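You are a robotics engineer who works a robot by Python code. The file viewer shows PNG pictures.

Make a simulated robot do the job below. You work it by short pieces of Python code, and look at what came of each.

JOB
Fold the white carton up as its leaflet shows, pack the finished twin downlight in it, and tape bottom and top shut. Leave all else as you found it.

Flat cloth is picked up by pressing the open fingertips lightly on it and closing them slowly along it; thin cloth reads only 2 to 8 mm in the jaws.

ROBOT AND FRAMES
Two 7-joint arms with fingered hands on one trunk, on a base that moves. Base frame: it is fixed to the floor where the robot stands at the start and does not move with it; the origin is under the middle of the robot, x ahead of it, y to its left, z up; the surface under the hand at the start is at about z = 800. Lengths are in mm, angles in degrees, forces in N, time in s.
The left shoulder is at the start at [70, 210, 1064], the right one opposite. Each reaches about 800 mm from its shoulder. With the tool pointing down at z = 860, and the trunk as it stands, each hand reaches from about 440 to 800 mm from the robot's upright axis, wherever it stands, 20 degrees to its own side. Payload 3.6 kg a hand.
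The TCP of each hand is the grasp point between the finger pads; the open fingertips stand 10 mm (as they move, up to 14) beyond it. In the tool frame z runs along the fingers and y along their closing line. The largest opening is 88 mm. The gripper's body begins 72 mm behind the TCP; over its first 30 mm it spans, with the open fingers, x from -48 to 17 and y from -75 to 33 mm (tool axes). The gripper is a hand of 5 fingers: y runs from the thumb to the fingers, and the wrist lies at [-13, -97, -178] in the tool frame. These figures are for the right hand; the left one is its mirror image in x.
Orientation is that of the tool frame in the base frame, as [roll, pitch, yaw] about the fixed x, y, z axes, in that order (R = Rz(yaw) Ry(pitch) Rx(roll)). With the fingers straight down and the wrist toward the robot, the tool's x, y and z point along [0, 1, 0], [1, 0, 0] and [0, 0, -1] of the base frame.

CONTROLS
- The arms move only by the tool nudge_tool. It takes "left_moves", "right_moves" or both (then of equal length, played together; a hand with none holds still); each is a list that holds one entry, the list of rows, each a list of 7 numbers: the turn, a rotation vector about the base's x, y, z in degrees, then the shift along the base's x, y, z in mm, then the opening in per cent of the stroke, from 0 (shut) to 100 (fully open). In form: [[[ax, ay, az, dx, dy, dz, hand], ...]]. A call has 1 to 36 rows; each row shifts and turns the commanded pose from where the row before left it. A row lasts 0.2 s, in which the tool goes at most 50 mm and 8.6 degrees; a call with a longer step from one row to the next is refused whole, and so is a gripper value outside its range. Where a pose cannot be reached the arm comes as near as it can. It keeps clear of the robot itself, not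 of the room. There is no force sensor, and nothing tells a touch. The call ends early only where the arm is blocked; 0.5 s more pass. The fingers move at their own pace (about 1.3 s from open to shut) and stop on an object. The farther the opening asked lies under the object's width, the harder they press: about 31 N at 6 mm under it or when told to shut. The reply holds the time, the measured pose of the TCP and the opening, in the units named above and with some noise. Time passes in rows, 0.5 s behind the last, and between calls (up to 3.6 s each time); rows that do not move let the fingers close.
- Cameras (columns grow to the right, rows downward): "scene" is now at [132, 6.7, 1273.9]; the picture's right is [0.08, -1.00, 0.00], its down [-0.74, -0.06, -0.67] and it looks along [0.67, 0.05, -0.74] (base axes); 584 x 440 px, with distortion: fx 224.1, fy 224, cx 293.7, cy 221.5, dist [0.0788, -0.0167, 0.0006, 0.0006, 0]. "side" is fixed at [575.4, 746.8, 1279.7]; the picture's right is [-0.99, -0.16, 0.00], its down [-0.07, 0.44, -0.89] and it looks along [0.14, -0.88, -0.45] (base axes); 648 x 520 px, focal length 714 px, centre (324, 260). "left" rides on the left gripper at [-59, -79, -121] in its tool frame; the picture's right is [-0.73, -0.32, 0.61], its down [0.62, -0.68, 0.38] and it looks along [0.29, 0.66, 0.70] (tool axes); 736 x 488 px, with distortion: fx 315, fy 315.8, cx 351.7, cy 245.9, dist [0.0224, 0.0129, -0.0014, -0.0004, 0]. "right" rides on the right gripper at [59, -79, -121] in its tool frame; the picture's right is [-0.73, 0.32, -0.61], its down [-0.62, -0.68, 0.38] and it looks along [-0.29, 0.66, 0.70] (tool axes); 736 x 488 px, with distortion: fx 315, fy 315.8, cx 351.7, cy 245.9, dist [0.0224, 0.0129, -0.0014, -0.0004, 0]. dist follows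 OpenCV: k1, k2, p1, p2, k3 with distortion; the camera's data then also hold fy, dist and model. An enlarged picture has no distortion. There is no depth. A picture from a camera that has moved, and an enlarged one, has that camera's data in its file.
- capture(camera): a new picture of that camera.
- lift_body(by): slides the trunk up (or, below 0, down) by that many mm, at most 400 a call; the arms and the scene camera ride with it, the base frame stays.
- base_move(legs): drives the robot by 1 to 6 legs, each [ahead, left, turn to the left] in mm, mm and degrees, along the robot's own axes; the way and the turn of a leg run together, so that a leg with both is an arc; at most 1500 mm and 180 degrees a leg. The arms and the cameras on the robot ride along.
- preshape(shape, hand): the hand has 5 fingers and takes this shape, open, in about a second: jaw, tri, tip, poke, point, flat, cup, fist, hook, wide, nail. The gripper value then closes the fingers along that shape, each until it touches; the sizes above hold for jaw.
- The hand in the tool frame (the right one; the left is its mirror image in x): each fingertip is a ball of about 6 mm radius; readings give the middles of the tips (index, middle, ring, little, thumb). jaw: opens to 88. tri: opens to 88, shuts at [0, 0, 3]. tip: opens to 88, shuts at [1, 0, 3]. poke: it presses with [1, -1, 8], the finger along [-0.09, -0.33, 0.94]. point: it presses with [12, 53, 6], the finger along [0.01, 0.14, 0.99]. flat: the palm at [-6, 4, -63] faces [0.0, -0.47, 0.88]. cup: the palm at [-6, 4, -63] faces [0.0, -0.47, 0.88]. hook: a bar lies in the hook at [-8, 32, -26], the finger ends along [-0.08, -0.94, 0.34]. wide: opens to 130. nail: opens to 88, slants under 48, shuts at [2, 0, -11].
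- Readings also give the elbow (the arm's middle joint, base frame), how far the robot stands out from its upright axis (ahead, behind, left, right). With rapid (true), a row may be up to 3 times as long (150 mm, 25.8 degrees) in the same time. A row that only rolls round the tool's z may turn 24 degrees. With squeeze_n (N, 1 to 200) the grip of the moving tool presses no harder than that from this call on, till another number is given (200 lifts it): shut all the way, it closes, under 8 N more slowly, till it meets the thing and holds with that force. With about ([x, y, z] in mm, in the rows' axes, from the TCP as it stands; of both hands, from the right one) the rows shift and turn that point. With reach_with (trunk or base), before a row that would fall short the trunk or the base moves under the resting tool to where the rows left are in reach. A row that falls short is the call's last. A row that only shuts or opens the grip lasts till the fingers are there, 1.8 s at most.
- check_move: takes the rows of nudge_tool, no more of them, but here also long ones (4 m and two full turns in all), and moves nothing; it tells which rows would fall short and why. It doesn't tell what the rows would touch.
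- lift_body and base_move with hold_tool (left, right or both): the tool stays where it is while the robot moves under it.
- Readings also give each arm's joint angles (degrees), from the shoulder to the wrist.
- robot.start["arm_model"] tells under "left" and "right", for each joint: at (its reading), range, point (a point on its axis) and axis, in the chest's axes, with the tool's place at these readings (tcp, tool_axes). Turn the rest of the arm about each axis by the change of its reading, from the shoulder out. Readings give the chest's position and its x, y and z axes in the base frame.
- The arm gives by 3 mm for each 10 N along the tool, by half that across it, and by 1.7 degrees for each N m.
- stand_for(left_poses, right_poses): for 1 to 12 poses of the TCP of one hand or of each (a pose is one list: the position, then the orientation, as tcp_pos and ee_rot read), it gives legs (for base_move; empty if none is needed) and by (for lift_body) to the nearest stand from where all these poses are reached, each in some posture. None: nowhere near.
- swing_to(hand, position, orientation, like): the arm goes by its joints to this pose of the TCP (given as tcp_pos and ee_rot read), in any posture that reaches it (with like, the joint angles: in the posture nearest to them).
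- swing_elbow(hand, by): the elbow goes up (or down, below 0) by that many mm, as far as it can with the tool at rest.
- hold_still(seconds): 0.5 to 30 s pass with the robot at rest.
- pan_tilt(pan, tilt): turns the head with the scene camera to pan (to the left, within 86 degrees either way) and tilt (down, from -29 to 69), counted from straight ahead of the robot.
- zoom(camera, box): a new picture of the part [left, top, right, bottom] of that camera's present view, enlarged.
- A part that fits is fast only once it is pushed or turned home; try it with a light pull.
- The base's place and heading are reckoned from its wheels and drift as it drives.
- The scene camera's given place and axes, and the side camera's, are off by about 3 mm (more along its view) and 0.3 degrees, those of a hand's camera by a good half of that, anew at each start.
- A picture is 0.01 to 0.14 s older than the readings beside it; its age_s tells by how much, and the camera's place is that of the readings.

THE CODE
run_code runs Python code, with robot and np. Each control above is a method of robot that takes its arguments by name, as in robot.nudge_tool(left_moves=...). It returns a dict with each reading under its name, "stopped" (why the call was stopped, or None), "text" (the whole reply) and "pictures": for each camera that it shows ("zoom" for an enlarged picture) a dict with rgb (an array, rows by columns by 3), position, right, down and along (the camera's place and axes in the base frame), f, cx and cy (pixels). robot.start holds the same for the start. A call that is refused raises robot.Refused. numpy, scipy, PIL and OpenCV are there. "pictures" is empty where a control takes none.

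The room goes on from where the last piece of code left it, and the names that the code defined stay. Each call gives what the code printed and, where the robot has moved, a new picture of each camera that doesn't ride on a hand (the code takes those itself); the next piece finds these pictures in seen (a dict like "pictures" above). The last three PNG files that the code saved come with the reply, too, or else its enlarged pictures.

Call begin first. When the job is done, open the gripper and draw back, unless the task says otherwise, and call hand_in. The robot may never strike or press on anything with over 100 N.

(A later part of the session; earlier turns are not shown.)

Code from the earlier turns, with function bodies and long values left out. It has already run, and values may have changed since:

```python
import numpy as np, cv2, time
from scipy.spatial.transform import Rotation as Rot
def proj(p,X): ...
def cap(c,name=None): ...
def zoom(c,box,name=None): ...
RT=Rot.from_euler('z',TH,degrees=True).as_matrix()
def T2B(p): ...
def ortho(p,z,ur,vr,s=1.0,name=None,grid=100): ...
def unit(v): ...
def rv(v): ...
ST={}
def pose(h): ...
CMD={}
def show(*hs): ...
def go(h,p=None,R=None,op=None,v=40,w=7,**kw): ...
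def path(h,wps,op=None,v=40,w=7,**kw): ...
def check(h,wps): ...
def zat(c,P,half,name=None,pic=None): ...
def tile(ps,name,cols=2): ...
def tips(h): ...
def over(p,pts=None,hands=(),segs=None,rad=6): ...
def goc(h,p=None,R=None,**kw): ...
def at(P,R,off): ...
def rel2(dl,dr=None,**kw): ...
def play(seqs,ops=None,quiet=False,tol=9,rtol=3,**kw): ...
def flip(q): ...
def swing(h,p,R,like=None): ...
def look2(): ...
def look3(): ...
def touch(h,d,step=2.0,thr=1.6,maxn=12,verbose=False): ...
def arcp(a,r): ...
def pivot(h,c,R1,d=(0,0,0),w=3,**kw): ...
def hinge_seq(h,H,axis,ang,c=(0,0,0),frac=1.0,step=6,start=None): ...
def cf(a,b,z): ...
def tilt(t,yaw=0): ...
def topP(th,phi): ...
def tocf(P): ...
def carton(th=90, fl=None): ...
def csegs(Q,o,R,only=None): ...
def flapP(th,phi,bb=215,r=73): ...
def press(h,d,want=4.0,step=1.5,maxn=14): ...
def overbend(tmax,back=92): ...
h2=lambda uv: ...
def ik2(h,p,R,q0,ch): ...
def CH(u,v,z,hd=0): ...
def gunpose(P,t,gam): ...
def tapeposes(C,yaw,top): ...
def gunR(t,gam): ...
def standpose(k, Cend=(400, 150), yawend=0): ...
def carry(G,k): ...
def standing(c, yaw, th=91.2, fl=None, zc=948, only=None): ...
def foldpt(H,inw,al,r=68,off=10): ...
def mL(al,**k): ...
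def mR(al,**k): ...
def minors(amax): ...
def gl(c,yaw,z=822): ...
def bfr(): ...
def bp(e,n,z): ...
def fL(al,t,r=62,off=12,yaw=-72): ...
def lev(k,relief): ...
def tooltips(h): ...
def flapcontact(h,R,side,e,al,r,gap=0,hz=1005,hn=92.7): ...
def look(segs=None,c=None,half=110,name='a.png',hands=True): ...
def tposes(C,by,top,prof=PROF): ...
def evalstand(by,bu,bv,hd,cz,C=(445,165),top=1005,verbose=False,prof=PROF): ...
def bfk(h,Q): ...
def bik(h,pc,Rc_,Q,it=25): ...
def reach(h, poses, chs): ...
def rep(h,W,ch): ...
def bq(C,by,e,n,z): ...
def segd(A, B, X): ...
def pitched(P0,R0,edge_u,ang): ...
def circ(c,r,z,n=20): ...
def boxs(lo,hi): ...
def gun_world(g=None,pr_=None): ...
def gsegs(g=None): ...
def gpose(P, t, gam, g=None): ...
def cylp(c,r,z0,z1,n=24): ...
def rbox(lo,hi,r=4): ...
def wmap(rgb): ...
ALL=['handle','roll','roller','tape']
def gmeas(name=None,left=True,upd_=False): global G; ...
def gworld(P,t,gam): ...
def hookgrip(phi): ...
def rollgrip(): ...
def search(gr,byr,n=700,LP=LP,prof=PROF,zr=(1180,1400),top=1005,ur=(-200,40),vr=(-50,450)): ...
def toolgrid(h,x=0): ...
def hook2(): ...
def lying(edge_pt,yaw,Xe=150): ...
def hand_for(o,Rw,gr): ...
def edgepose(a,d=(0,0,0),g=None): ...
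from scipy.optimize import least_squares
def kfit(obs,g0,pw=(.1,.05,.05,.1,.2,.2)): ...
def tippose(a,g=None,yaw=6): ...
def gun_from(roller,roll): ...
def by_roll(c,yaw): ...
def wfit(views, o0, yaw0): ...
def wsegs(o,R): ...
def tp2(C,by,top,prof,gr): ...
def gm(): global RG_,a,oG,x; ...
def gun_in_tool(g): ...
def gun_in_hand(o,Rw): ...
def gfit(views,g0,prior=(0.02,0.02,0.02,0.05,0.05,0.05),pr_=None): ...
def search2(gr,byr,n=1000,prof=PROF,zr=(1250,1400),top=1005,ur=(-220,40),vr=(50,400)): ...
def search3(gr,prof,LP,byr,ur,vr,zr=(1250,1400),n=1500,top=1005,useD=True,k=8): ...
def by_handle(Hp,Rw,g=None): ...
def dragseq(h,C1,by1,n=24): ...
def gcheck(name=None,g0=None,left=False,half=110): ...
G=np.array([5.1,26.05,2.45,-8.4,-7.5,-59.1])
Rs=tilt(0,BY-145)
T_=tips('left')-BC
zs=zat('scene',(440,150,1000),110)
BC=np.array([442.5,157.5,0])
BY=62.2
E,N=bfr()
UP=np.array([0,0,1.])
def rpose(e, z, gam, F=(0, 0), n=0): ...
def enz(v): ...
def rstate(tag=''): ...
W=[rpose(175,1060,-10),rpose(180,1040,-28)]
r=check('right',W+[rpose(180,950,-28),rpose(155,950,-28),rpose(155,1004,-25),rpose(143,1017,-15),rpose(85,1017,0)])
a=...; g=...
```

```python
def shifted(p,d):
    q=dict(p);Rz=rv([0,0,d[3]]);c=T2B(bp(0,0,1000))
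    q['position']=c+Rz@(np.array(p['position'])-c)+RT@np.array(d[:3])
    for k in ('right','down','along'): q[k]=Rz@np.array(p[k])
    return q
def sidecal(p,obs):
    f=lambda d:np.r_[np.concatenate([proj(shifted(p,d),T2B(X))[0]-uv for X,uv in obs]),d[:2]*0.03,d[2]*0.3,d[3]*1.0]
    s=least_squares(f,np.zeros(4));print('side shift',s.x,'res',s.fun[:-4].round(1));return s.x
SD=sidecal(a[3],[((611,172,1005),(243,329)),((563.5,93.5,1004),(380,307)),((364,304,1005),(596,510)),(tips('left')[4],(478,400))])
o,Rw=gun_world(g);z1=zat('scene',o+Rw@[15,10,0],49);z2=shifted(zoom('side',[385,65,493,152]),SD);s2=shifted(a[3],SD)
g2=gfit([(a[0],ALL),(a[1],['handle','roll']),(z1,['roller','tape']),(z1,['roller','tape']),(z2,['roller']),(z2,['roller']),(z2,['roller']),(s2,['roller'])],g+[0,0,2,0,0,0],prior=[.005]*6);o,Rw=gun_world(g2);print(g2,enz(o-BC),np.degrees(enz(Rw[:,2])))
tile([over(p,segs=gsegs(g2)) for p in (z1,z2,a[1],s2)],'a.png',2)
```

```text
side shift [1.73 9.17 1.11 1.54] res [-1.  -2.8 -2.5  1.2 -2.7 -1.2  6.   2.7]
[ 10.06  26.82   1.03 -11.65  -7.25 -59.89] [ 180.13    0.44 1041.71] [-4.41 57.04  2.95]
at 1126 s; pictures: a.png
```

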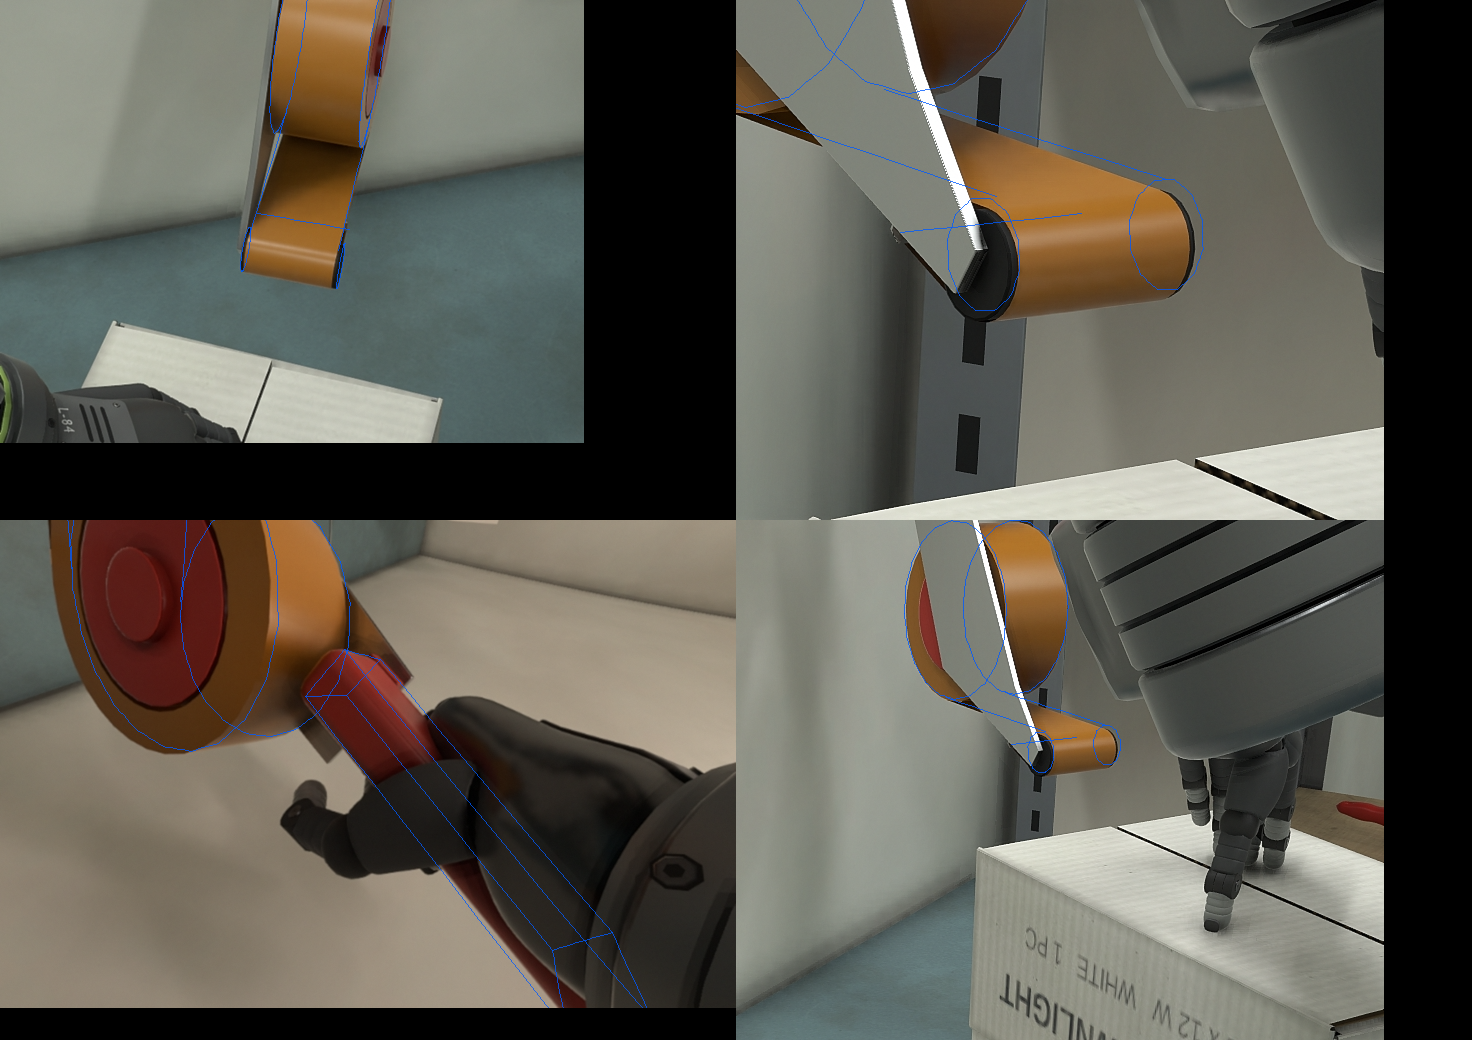

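```python
def rayd(p,uv): return RT.T@unit(np.array(p['right'])*(uv[0]-p['cx'])/p['f']+np.array(p['down'])*(uv[1]-p['cy'])/p['f']+np.array(p['along']))
def edgeline(p,a_,b_,chan,half=5,n=30):
    im=chan(p['rgb'].astype('f4'));a_=np.array(a_,float);b_=np.array(b_,float);d=unit(b_-a_);nn=np.array([-d[1],d[0]]);P=[]
    from scipy.ndimage import map_coordinates
    for t in np.linspace(0,1,n):
        c=a_+(b_-a_)*t;s=np.arange(-half,half+.01,.25);v=map_coordinates(im,[c[1]+nn[1]*s,c[0]+nn[0]*s],order=1);gq=np.gradient(v)**2;gq=np.where(gq>gq.max()*.3,gq,0);P.append(c+nn*(gq@s)/gq.sum())
    P=np.array(P);m=P.mean(0);u=np.linalg.svd(P-m)[2][0];return m-u*40,m+u*40
rb=lambda f:f[...,0]-f[...,2];gr_=lambda f:f.sum(2)
def linedir(L1,L2):
    n1=np.cross(rayd(L1[0],L1[1][0]),rayd(L1[0],L1[1][1]));n2=np.cross(rayd(L2[0],L2[1][0]),rayd(L2[0],L2[1][1]));d=unit(np.cross(n1,n2));return d*np.sign(d@N)
dr_=linedir((z1,edgeline(z1,(252,272),(328,287),rb)),(z2,edgeline(z2,(275,318),(420,299),rb)))
db_=linedir((z1,edgeline(z1,(130,325),(430,396),gr_,half=4)),(z2,edgeline(z2,(130,513),(430,463),gr_)))
print(np.degrees(enz(dr_)),np.degrees(enz(db_)))
for g_ in (G,g,g2): print(np.degrees(enz(gun_world(g_)[1][:,2])))
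```

```text
[-2.67 57.2   1.96] [ 1.94 57.26 -0.76]
[-0.2  57.29 -0.02]
[-3.28 57.13  2.77]
[-4.41 57.04  2.95]
at 1126 s; pictures: none, as the robot has not moved
```

```python
G=np.array([9.8,27,0.9,-10.7,-7.15,-59.8])
path('right',[rpose(180,1040,-28),rpose(178,949,-28)],v=8,w=2,quiet=True);rstate('free')
go('right',*rpose(166,949,-28),v=3,quiet=True);rstate('166')
b0=enz(Rot.from_matrix(pose('right')[1]@CMD['right'][1].T).as_rotvec(degrees=True))[1]
for e_ in np.arange(162,140,-2.):
    go('right',*rpose(e_,949,-28),v=3,quiet=True);rstate(e_)
    if abs(enz(Rot.from_matrix(pose('right')[1]@CMD['right'][1].T).as_rotvec(degrees=True))[1]-b0)>1.3: break
show('left')
tile([over(cap('right'),segs=gsegs()),zat('scene',bp(120,0,1010),70),zat('side',bp(120,0,1010),130)],'a.png',2)
```

```text
free roller [177.5  -1.4 947.2] cmd [178.   0. 949.] lean -27.9 dp [-0.8 -0.9 -1.6] dr [-0.   -0.09  0.18] q [66, 14, -55, 38, 84, -42, -117]
166 roller [166.1  -2.2 947.5] cmd [166.   0. 949.] lean -27.9 dp [-0.1 -1.6 -1.3] dr [-0.   -0.09  0.18] q [65, 17, -59, 45, 83, -40, -111]
162.0 roller [161.   -2.2 948.5] cmd [162.  -0. 949.] lean -27.9 dp [-1.3 -1.7 -0.3] dr [-0.   -0.09  0.18] q [64, 18, -60, 48, 82, -40, -108]
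160.0 roller [159.7  -1.6 948.7] cmd [160.   0. 949.] lean -27.9 dp [-0.5 -1.1 -0.1] dr [-0.   -0.09  0.18] q [64, 18, -60, 49, 82, -40, -108]
158.0 roller [158.4  -1.  949.2] cmd [158.   0. 949.] lean -27.9 dp [ 0.2 -0.5  0.4] dr [-0.   -0.09  0.18] q [64, 19, -60, 50, 81, -40, -106]
156.0 roller [155.3  -1.4 946.4] cmd [156.   0. 949.] lean -27.9 dp [-1.  -0.9 -2.4] dr [-0.   -0.09  0.18] q [64, 19, -61, 51, 80, -40, -106]
154.0 roller [154.8  -1.3 948.3] cmd [154.   0. 949.] lean -27.9 dp [ 0.5 -0.8 -0.5] dr [-0.   -0.09  0.18] q [64, 19, -61, 52, 80, -40, -105]
152.0 roller [153.   -1.5 948.4] cmd [152.   0. 949.] lean -27.8 dp [ 0.4 -1.4  0.1] dr [-0.02 -0.25  0.02] q [64, 20, -61, 53, 79, -39, -104]
150.0 roller [151.5  -1.3 946.8] cmd [150.   0. 949.] lean -27.3 dp [-0.3 -0.6 -0.2] dr [-0.02 -0.68  0.23] q [63, 20, -61, 54, 79, -39, -103]
148.0 roller [151.1  -1.9 946.5] cmd [148.  -0. 949.] lean -27.1 dp [ 0.7 -1.5  0.2] dr [ 0.04 -0.91  0.17] q [63, 21, -62, 55, 78, -39, -102]
146.0 roller [150.7  -0.6 946.6] cmd [146.  -0. 949.] lean -27.0 dp [2.  0.  0.6] dr [-0.09 -1.05  0.14] q [63, 21, -62, 56, 77, -38, -101]
144.0 roller [150.1  -2.2 944.4] cmd [144.   0. 949.] lean -26.5 dp [ 2.  -1.5 -0.1] dr [-0.   -1.55  0.25] q [63, 21, -62, 57, 76, -38, -101]
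left: p=[ 453.6   168.23 1010.7 ] z=[   1.   -4. -100.] y=[ 13. -99.   4.] op=78.7 elb=[ 329.  534. 1235.] q=[ 58.  38. -83. 103.  73. -45. -18.] dp=[1.33 1.82 5.57] dr=[ 0.81 -0.    0.2 ]
  chest [  10.62  183.48 1369.8 ] t 1144.2
at 1148 s; pictures: scene, side, a.png
```

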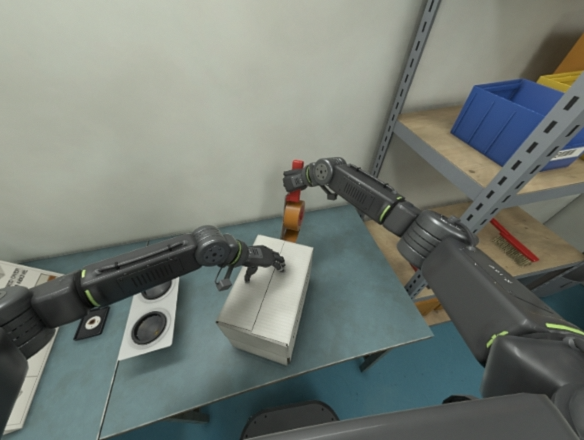

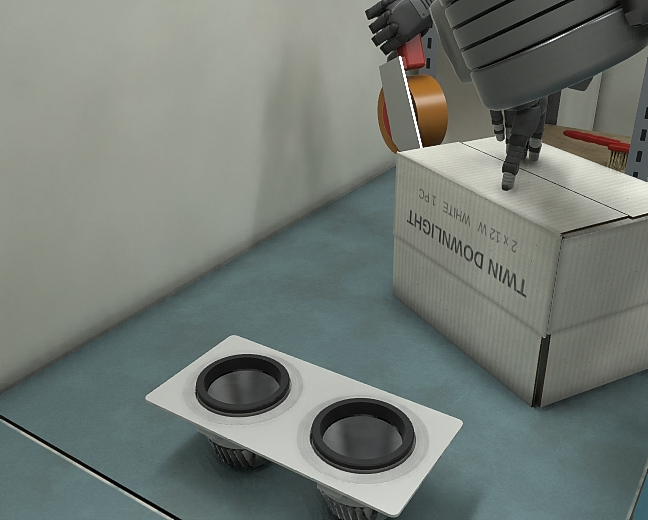

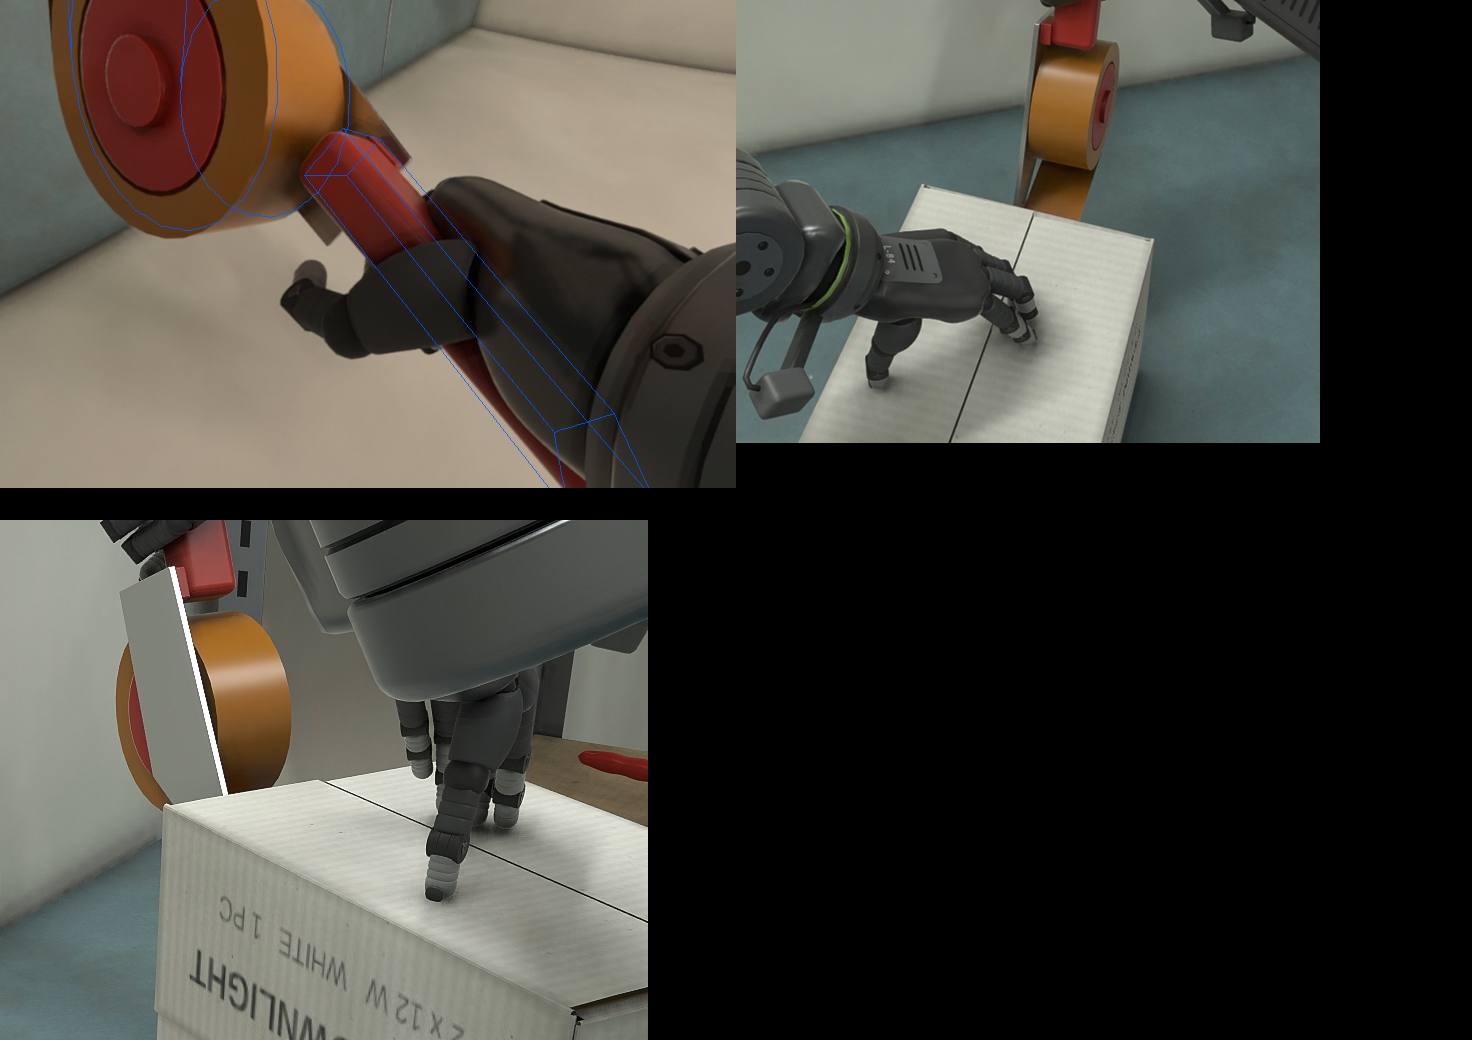

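```python
go('right',*rpose(142,949,-28),v=3,quiet=True);rstate('press')
for z_ in (955,963,971,979,987,995):
    go('right',*rpose(143,z_,-28),v=3,quiet=True,rtol=5);rstate(z_)
show('left')
tile([over(cap('right'),segs=gsegs()),zat('scene',bp(130,0,1010),49),zat('side',bp(130,0,1010),90)],'a.png',2)
```

```text
press roller [150.8  -1.9 941.3] cmd [142.   0. 949.] lean -26.1 dp [ 3.8 -1.1 -2.2] dr [-0.06 -1.91  0.25] q [62, 22, -62, 58, 76, -38, -100]
955 roller [150.2  -2.3 947.7] cmd [143.   0. 955.] lean -26.0 dp [ 1.9 -1.1 -1.4] dr [-0.03 -2.02  0.37] q [63, 22, -62, 58, 76, -38, -100]
963 roller [150.   -1.4 956.8] cmd [143.   0. 963.] lean -26.3 dp [ 2.6  0.1 -1.3] dr [-0.13 -1.68  0.41] q [64, 22, -62, 58, 76, -39, -99]
971 roller [150.5  -2.  964.6] cmd [143.   0. 971.] lean -26.3 dp [ 3.1 -1.3 -1.5] dr [-0.13 -1.68  0.11] q [64, 22, -62, 59, 75, -40, -98]
979 roller [149.6  -2.  972.5] cmd [143.   0. 979.] lean -26.1 dp [ 1.7 -1.3 -1. ] dr [ 0.1  -1.89  0.31] q [65, 23, -62, 61, 75, -41, -96]
987 roller [149.6  -2.8 982.6] cmd [143.   0. 987.] lean -26.3 dp [ 2.2 -2.1  0.5] dr [-0.13 -1.68  0.11] q [65, 23, -62, 62, 74, -42, -95]
995 roller [150.1  -2.6 988.6] cmd [143.   0. 995.] lean -26.1 dp [ 2.  -1.5 -0.8] dr [-0.22 -1.93  0.2 ] q [66, 24, -62, 62, 74, -42, -95]
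left: p=[ 453.46  168.05 1011.5 ] z=[   1.   -4. -100.] y=[ 13. -99.   4.] op=78.5 elb=[ 328.  536. 1236.] q=[ 58.  38. -83. 103.  73. -45. -18.] dp=[1.19 1.65 6.37] dr=[ 0.72 -0.11  0.2 ]
  chest [  10.15  184.03 1370.8 ] t 1159.8
at 1163 s; pictures: scene, side, a.png
```

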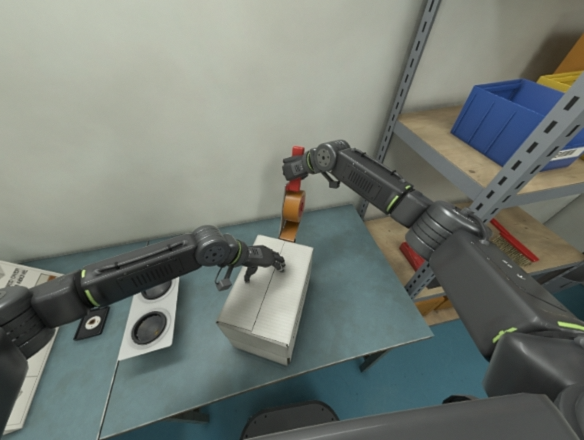

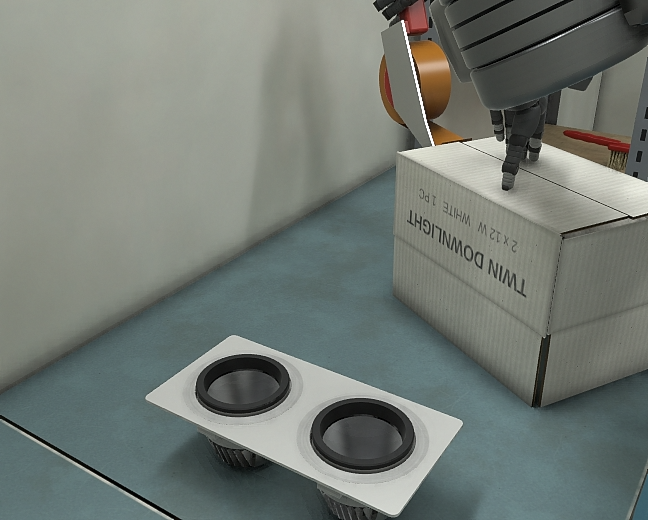

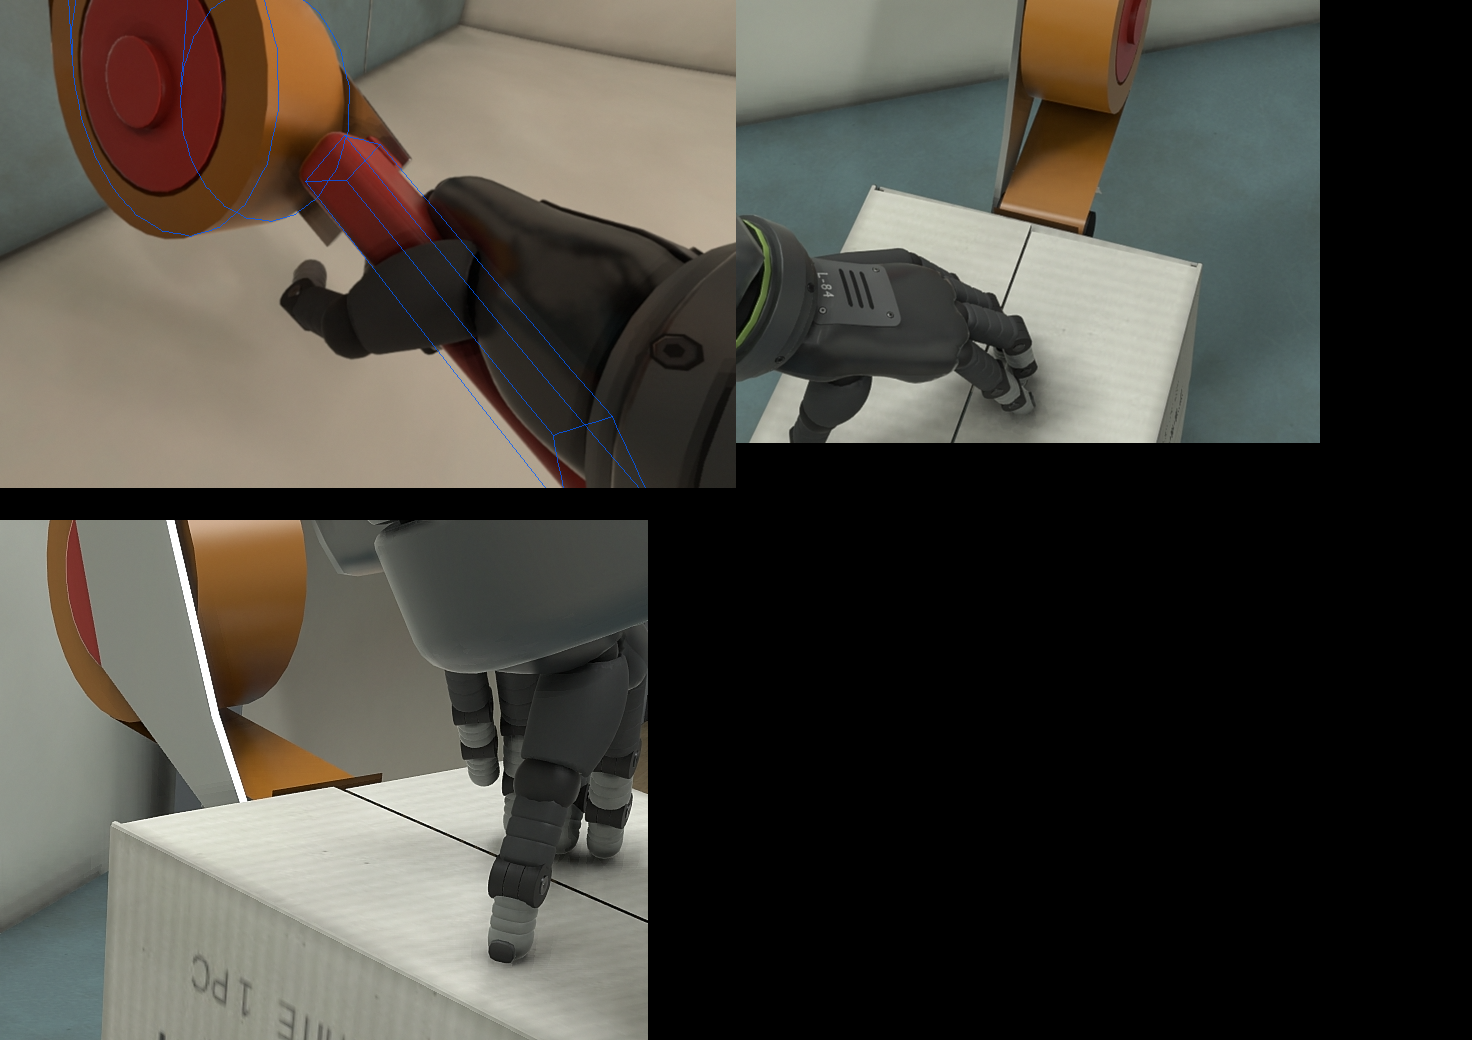

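```python
def rpose(e,z,gam,F=(0,0),n=0,k=3.0):
    P=bp(e,n,z);p,R=hand_for(*gworld(P,-E,gam),gun_in_tool(G));Fw=E*F[0]+UP*F[1];Ft=R.T@Fw
    return p+R@(Ft*[.2,.2,.3]),rv(k*np.cross(P-p,Fw)/1000)@R
def arcp(ec,zc,phi,gam,f,n=0,r=12.6):
    c,s=np.cos(np.radians(phi)),np.sin(np.radians(phi));return rpose(ec+r*c,zc+r*s,gam,(-f*c,-f*s),n)
print(enz(gun_world(None,rpose(153.5,986,-26,(-7,0)))[0]-BC))
for w_ in [rpose(153.5,994,-26,(-6.5,0),1),arcp(141,1002,0,-25,6,1),arcp(141,1003,30,-23,6,2),arcp(141,1003.5,60,-20,6,2),arcp(140,1004,90,-17,6,3),rpose(128,1016.6,-13,(0,-6.5),3)]:
    go('right',*w_,v=2.5,w=1,quiet=True,rtol=5);rstate()
show('left')
tile([over(cap('right'),segs=gsegs()),zat('scene',bp(130,0,1010),49),zat('side',bp(130,0,1010),90)],'a.png',2)
```

```text
[143.41   1.06 995.73]
 roller [150.5  -1.5 997.5] cmd [ 144.1    2.  1003. ] lean -27.5 dp [ 2.7 -2.6 -1.2] dr [-0.12 -1.45  0.19] q [67, 22, -61, 60, 75, -44, -95]
 roller [ 146.1   -0.5 1010.4] cmd [ 144.6    1.9 1010.3] lean -27.5 dp [ 0.9 -2.2  0.7] dr [-0.07 -0.23  0.04] q [69, 24, -63, 62, 76, -44, -92]
 roller [ 146.8    2.1 1011.6] cmd [ 147.6    3.3 1011.8] lean -24.1 dp [-0.7 -0.9 -0.2] dr [0.16 0.05 0.27] q [68, 26, -64, 68, 71, -43, -88]
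 roller [ 148.2    0.5 1010.1] cmd [ 149.     3.3 1011.2] lean -19.3 dp [-0.5 -2.3 -1.4] dr [-0.19  0.11 -0.01] q [68, 28, -65, 76, 62, -42, -81]
 roller [ 147.6    4.7 1008.9] cmd [ 148.1    4.2 1009.2] lean -14.7 dp [ 0.2 -0.8 -0.6] dr [ 0.26  0.18 -0.21] q [66, 30, -65, 83, 53, -41, -74]
 roller [ 142.5    2.6 1010.2] cmd [ 136.3    4.3 1009.7] lean -9.5 dp [ 2.7 -0.4  2.5] dr [-0.2  -1.01  0.3 ] q [65, 32, -65, 91, 43, -43, -68]
left: p=[ 453.4  167.7 1011.5] z=[   1.   -4. -100.] y=[ 13. -99.   4.] op=78.7 elb=[ 330.  535. 1235.] q=[ 58.  38. -83. 103.  73. -45. -18.] dp=[1.13 1.29 6.37] dr=[ 0.92 -0.09  0.2 ]
  chest [   9.16  185.02 1367.5 ] t 1178.8
at 1182 s; pictures: scene, side, a.png
```

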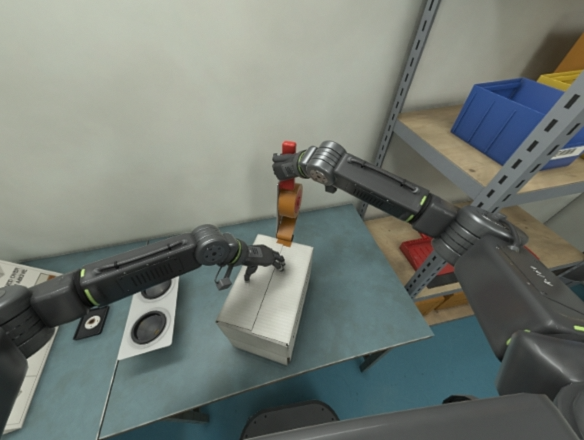

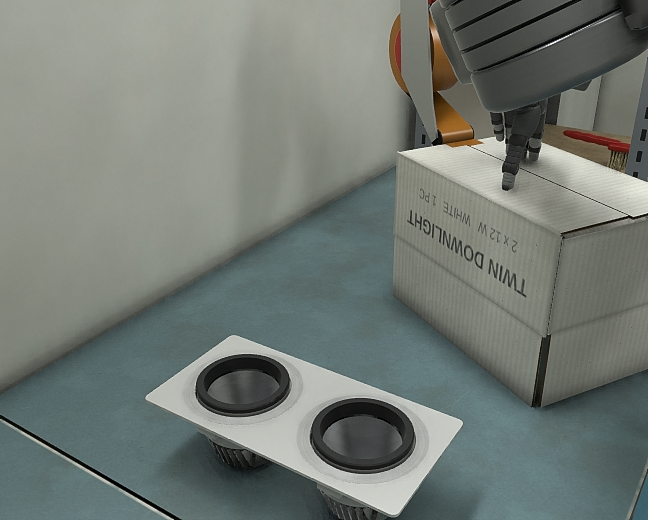

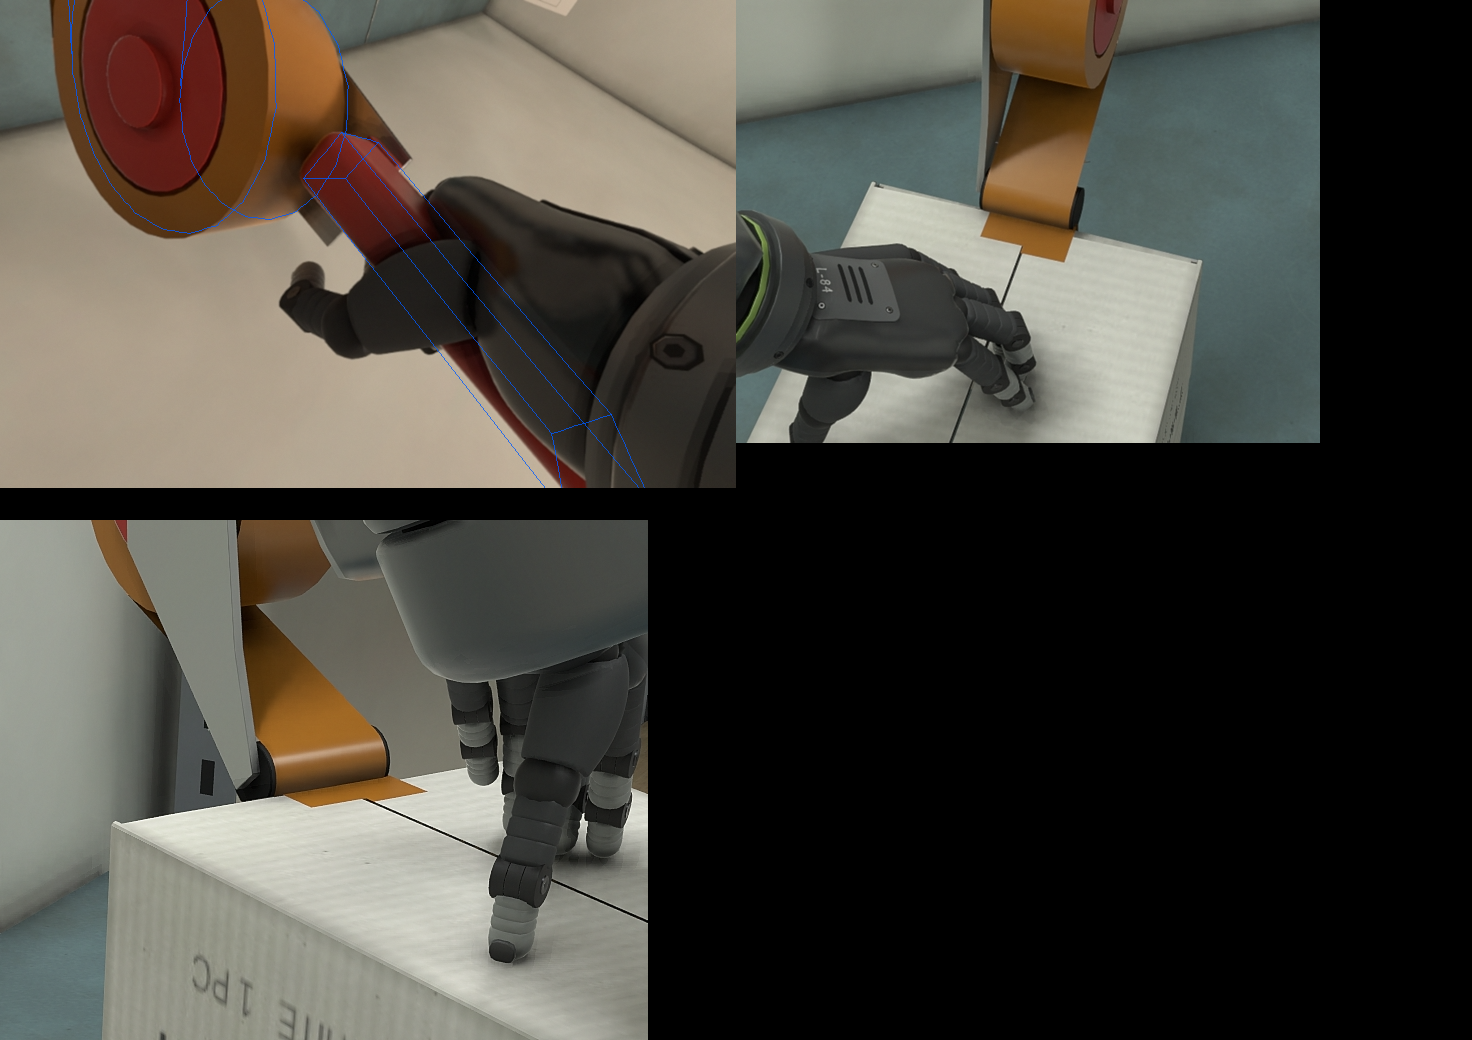

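```python
for w_ in [rpose(134,1013,-10,n=3),rpose(126,1013.5,-9,n=3),rpose(116,1013,-7,n=3)]:
    go('right',*w_,v=2.5,w=1,quiet=True,rtol=5);rstate()
def rlook(e=None,name='a.png'):
    o,Rw=gun_world();c=np.array([o[0],o[1],1010]) if e is None else bp(e,0,1010)
    P=[zat('scene',c,49),zat('side',c,90)];tile(P,name,2);return P
P=rlook()
```

```text
roller [ 142.9    2.1 1010.8] cmd [ 134.    3. 1013.] lean -8.3 dp [ 3.1 -0.9  1.2] dr [ 0.06 -1.73  0.12] q [64, 32, -64, 93, 41, -44, -67]
 roller [ 138.8    0.5 1011.4] cmd [ 126.     3.  1013.5] lean -6.2 dp [ 3.2 -2.3  3.3] dr [-0.05 -2.82  0.03] q [63, 33, -64, 96, 36, -45, -64]
STOP/NOTE: None [] {}
right: p=[ 655.03   67.66 1216.2 ] z=[ 96. -19. -21.] y=[  9.  91. -41.] op=0.0 elb=[ 289. -200. 1252.] q=[ 62.  33. -64. 101.  30. -47. -62.] dp=[ 4.44 -5.44  6.16] dr=[-1.95 -3.49  0.3 ]
  chest [   9.13  183.14 1367.1 ] t 1189.6
Traceback (most recent call last):
  File "code188", line 2, in <module>
    go('right',*w_,v=2.5,w=1,quiet=True,rtol=5);rstate()
    ~~^^^^^^^^^^^^^^^^^^^^^^^^^^^^^^^^^^^^^^^^^
  File "code8", line 35, in go
    return play({h:mkseq(h,[(p,R)],v,w)},None if op is None else {h:op},**kw)
  File "code25", line 17, in play
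    sync(*seqs);raise RuntimeError('stopped or off course')
                ^^^^^^^^^^^^^^^^^^^^^^^^^^^^^^^^^^^^^^^^^^^
RuntimeError: stopped or off course
at 1190 s; pictures: scene, side
```

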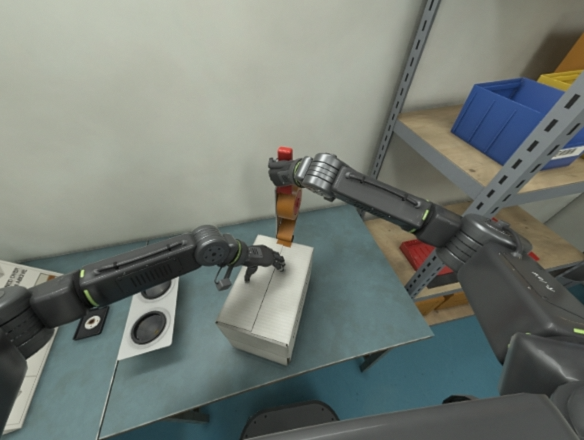

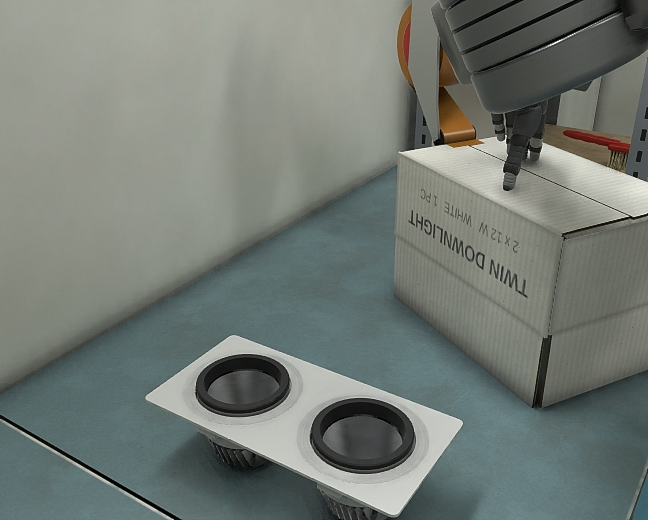

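```python
CMD['right']=rpose(116,1013,-7,n=3)
for w_ in [rpose(136,1015,-8,n=3),rpose(138,1021,-8,n=3),rpose(128,1021,-7,n=3)]:
    go('right',*w_,v=3,w=1,quiet=True,rtol=6,tol=12);rstate()
show('left')
P=rlook();g=gcheck('b.png')
```

```text
roller [ 136.3   -0.8 1014.2] cmd [ 136.    3. 1015.] lean -7.3 dp [-2.1 -2.3  0.5] dr [-0.25 -0.68  0.37] q [64, 33, -64, 95, 39, -45, -65]
 roller [ 137.3    0.9 1021.1] cmd [ 138.    3. 1021.] lean -8.1 dp [-0.5 -0.8 -0.1] dr [-0.22  0.06  0.29] q [65, 32, -64, 94, 41, -46, -66]
 roller [ 125.9    1.4 1021.2] cmd [ 128.    3. 1021.] lean -7.2 dp [-1.5 -1.3 -0.1] dr [0.02 0.18 0.18] q [64, 33, -64, 98, 37, -47, -63]
left: p=[ 454.36  169.22 1011.4 ] z=[   1.   -4. -100.] y=[ 13. -99.   4.] op=78.6 elb=[ 327.  539. 1233.] q=[ 58.  38. -83. 103.  73. -45. -18.] dp=[2.08 2.82 6.27] dr=[ 0.71 -0.01  0.5 ]
  chest [   7.63  184.77 1368.7 ] t 1198.4
Traceback (most recent call last):
  File "code189", line 5, in <module>
    P=rlook();g=gcheck('b.png')
      ^^^^^
NameError: name 'rlook' is not defined
at 1199 s; pictures: scene, side
```

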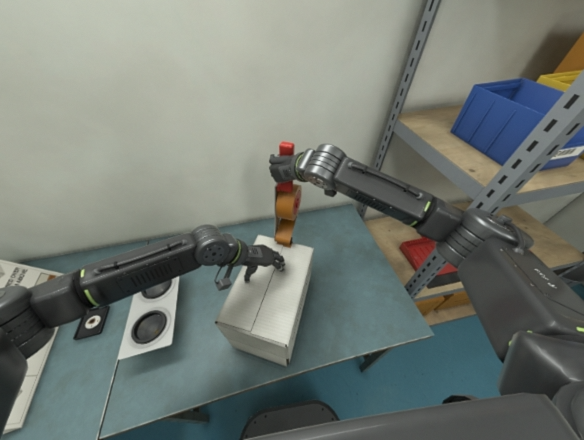

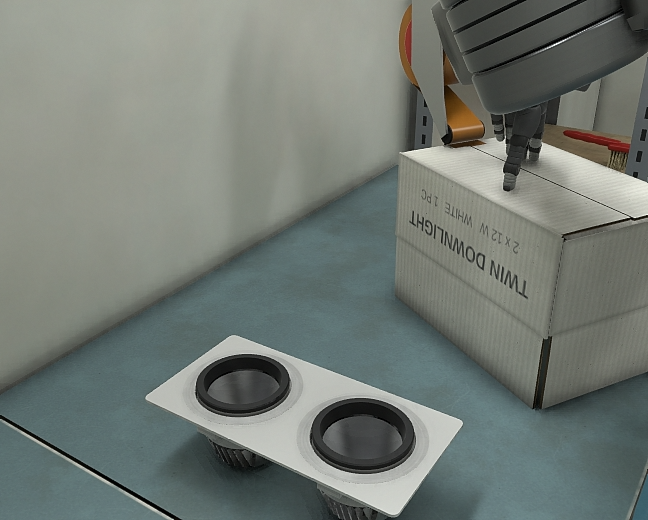

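```python
def rlook(e=None,name='a.png'):
    o,Rw=gun_world();c=np.array([o[0],o[1],1010]) if e is None else bp(e,0,1010)
    P=[zat('scene',c,49),zat('side',c,90)];tile(P,name,2);return P
o,Rw=gun_world();c=o+Rw@[130,20,0];a=[zat('scene',c,100),cap('right'),zat('scene',o,49),shifted(zat('side',o,60),SD)]
g=gfit([(a[0],ALL),(a[1],['handle','roll']),(a[2],['tape','roll'])],G,prior=[.005]*6);o,Rw=gun_world(g);print(g,enz(o-BC),np.degrees(enz(Rw[:,2])))
tile([over(p,segs=gsegs(g)) for p in a],'a.png',2)
zs=zat('scene',(440,150,1000),110);tile([ortho(zs,1004,(250,650),(-50,350),2,grid=50)],'b.png',1)
```

```text
[  8.26  27.03   2.4   -8.66  -6.55 -58.42] [ 122.41    2.97 1019.89] [ 1.65 57.26 -0.07]
at 1207 s; pictures: a.png, b.png
```

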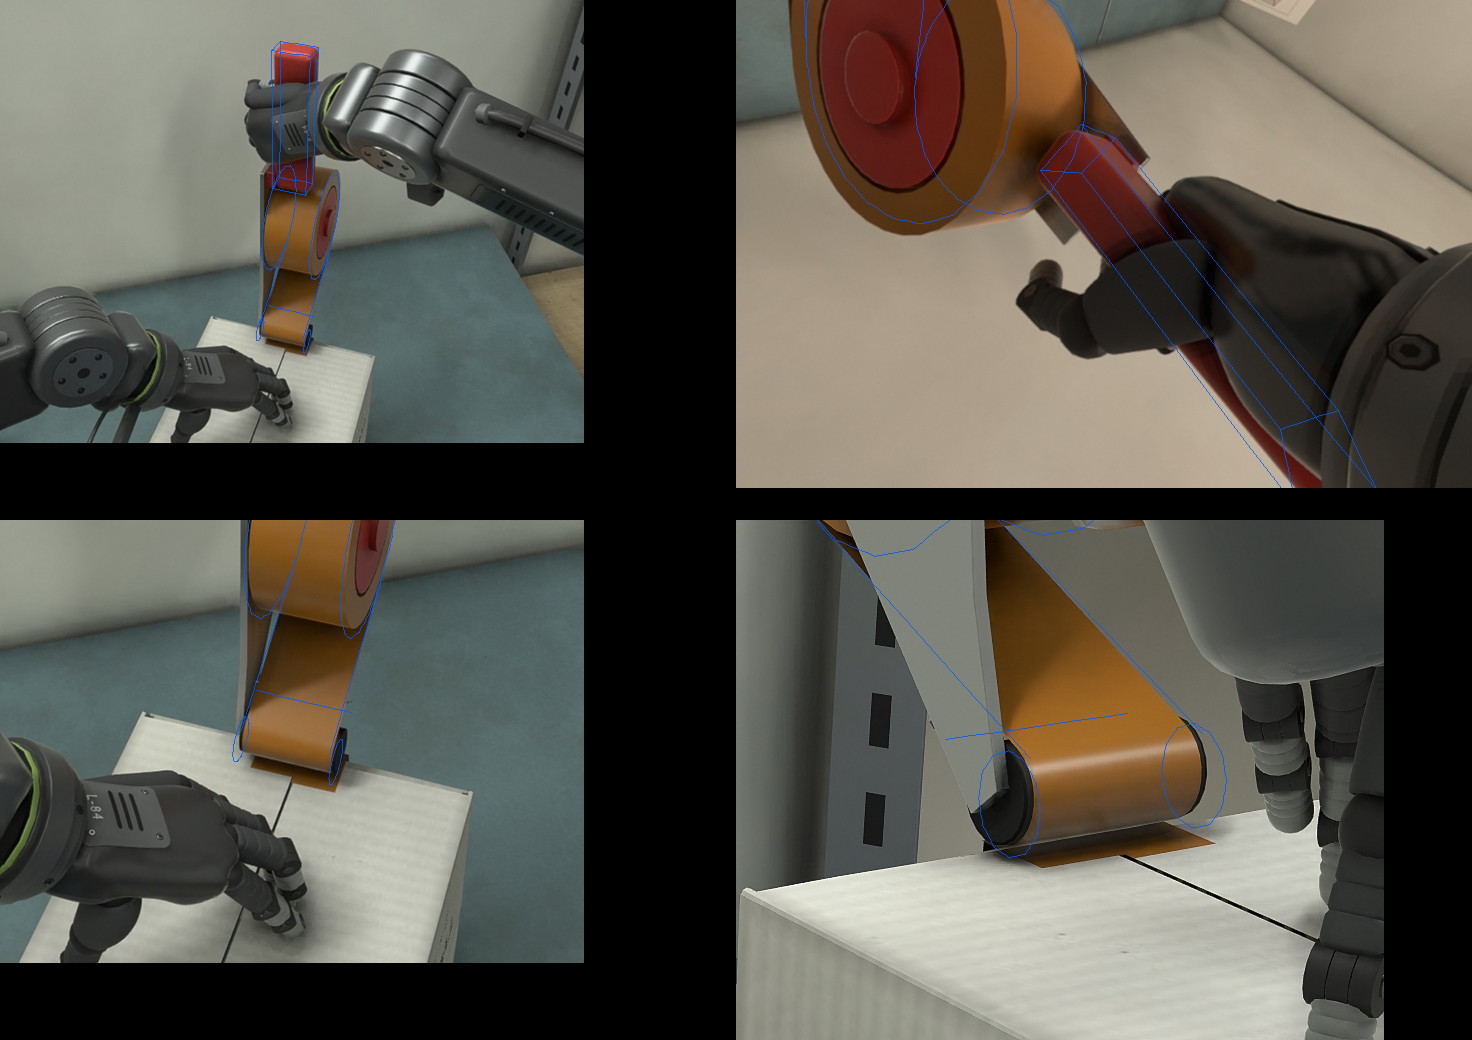

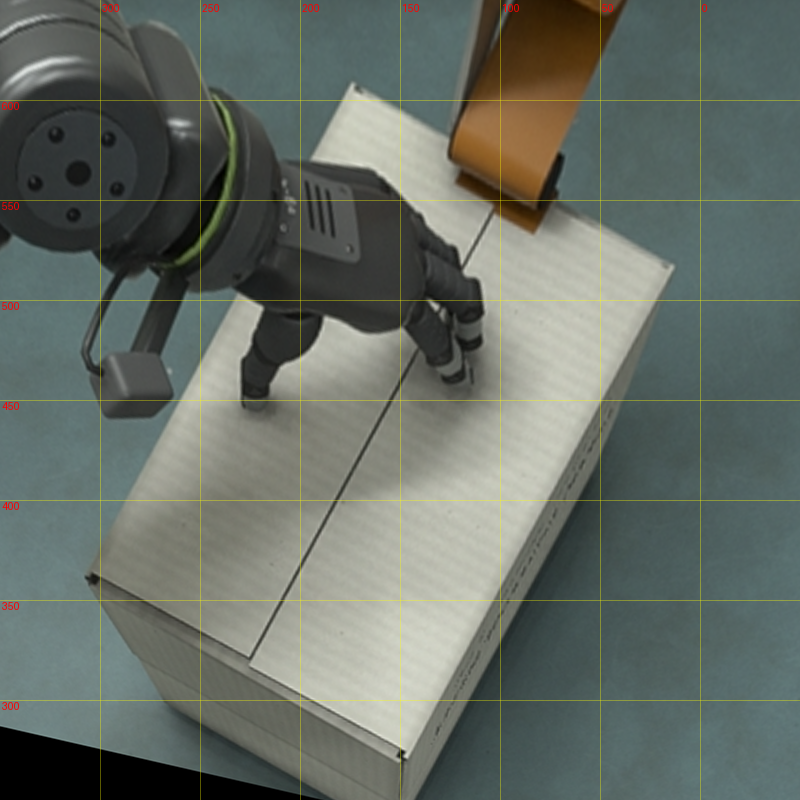

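```python
c_=enz(gun_world(None,CMD['right'])[0]-BC);BC=np.array([440.,160.3,0]);BY=61.6;E,N=bfr();print(enz(gun_world(None,CMD['right'])[0]-BC))
for z_ in (1018,1016,1014,1012):
    go('right',*rpose(130,z_,-6,n=2),v=2.5,w=1,quiet=True);rstate(z_)
for e_,gm_ in ((120,-5),(110,-3),(100,-1)):
    go('right',*rpose(e_,1012.5,gm_,n=2),v=2.5,w=1,quiet=True,rtol=4);rstate(e_)
P=rlook()
```

```text
[ 131.49    3.07 1021.  ]
1018 roller [ 128.6    1.4 1016.6] cmd [ 130.    2. 1018.] lean -6.0 dp [-1.4 -1.4 -1.4] dr [ 0.22  0.01 -0.05] q [63, 33, -64, 100, 34, -48, -61]
1016 roller [ 127.3    1.5 1017.1] cmd [ 130.    2. 1016.] lean -6.5 dp [-0.9 -1.3  0.2] dr [ 0.14  0.51 -0.16] q [63, 33, -64, 100, 34, -48, -61]
1014 roller [ 126.3    1.8 1016.1] cmd [ 130.    2. 1014.] lean -7.0 dp [-0.3 -0.2  0.3] dr [-0.04  0.96 -0.06] q [63, 33, -64, 99, 35, -48, -62]
1012 roller [ 125.8    1.9 1016. ] cmd [ 130.    2. 1012.] lean -7.1 dp [-0.3 -0.1  1.9] dr [ 0.01  1.14 -0.  ] q [63, 33, -64, 99, 35, -48, -62]
120 roller [ 114.8   -0.1 1016.8] cmd [ 120.     2.  1012.5] lean -6.5 dp [ 0.2 -1.1  1.4] dr [-0.27  1.53  0.06] q [62, 33, -64, 102, 33, -50, -60]
110 roller [ 103.5   -2.  1016.9] cmd [ 110.     2.  1012.5] lean -4.6 dp [-0.8 -3.3  1.6] dr [-0.33  1.56 -0.27] q [61, 33, -64, 106, 28, -53, -57]
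100 roller [  95.5   -1.6 1018. ] cmd [ 100.     2.  1012.5] lean -2.1 dp [-0.7 -2.   3.7] dr [-0.34  1.06  0.22] q [59, 33, -64, 110, 24, -55, -56]
at 1223 s; pictures: scene, side, a.png
```

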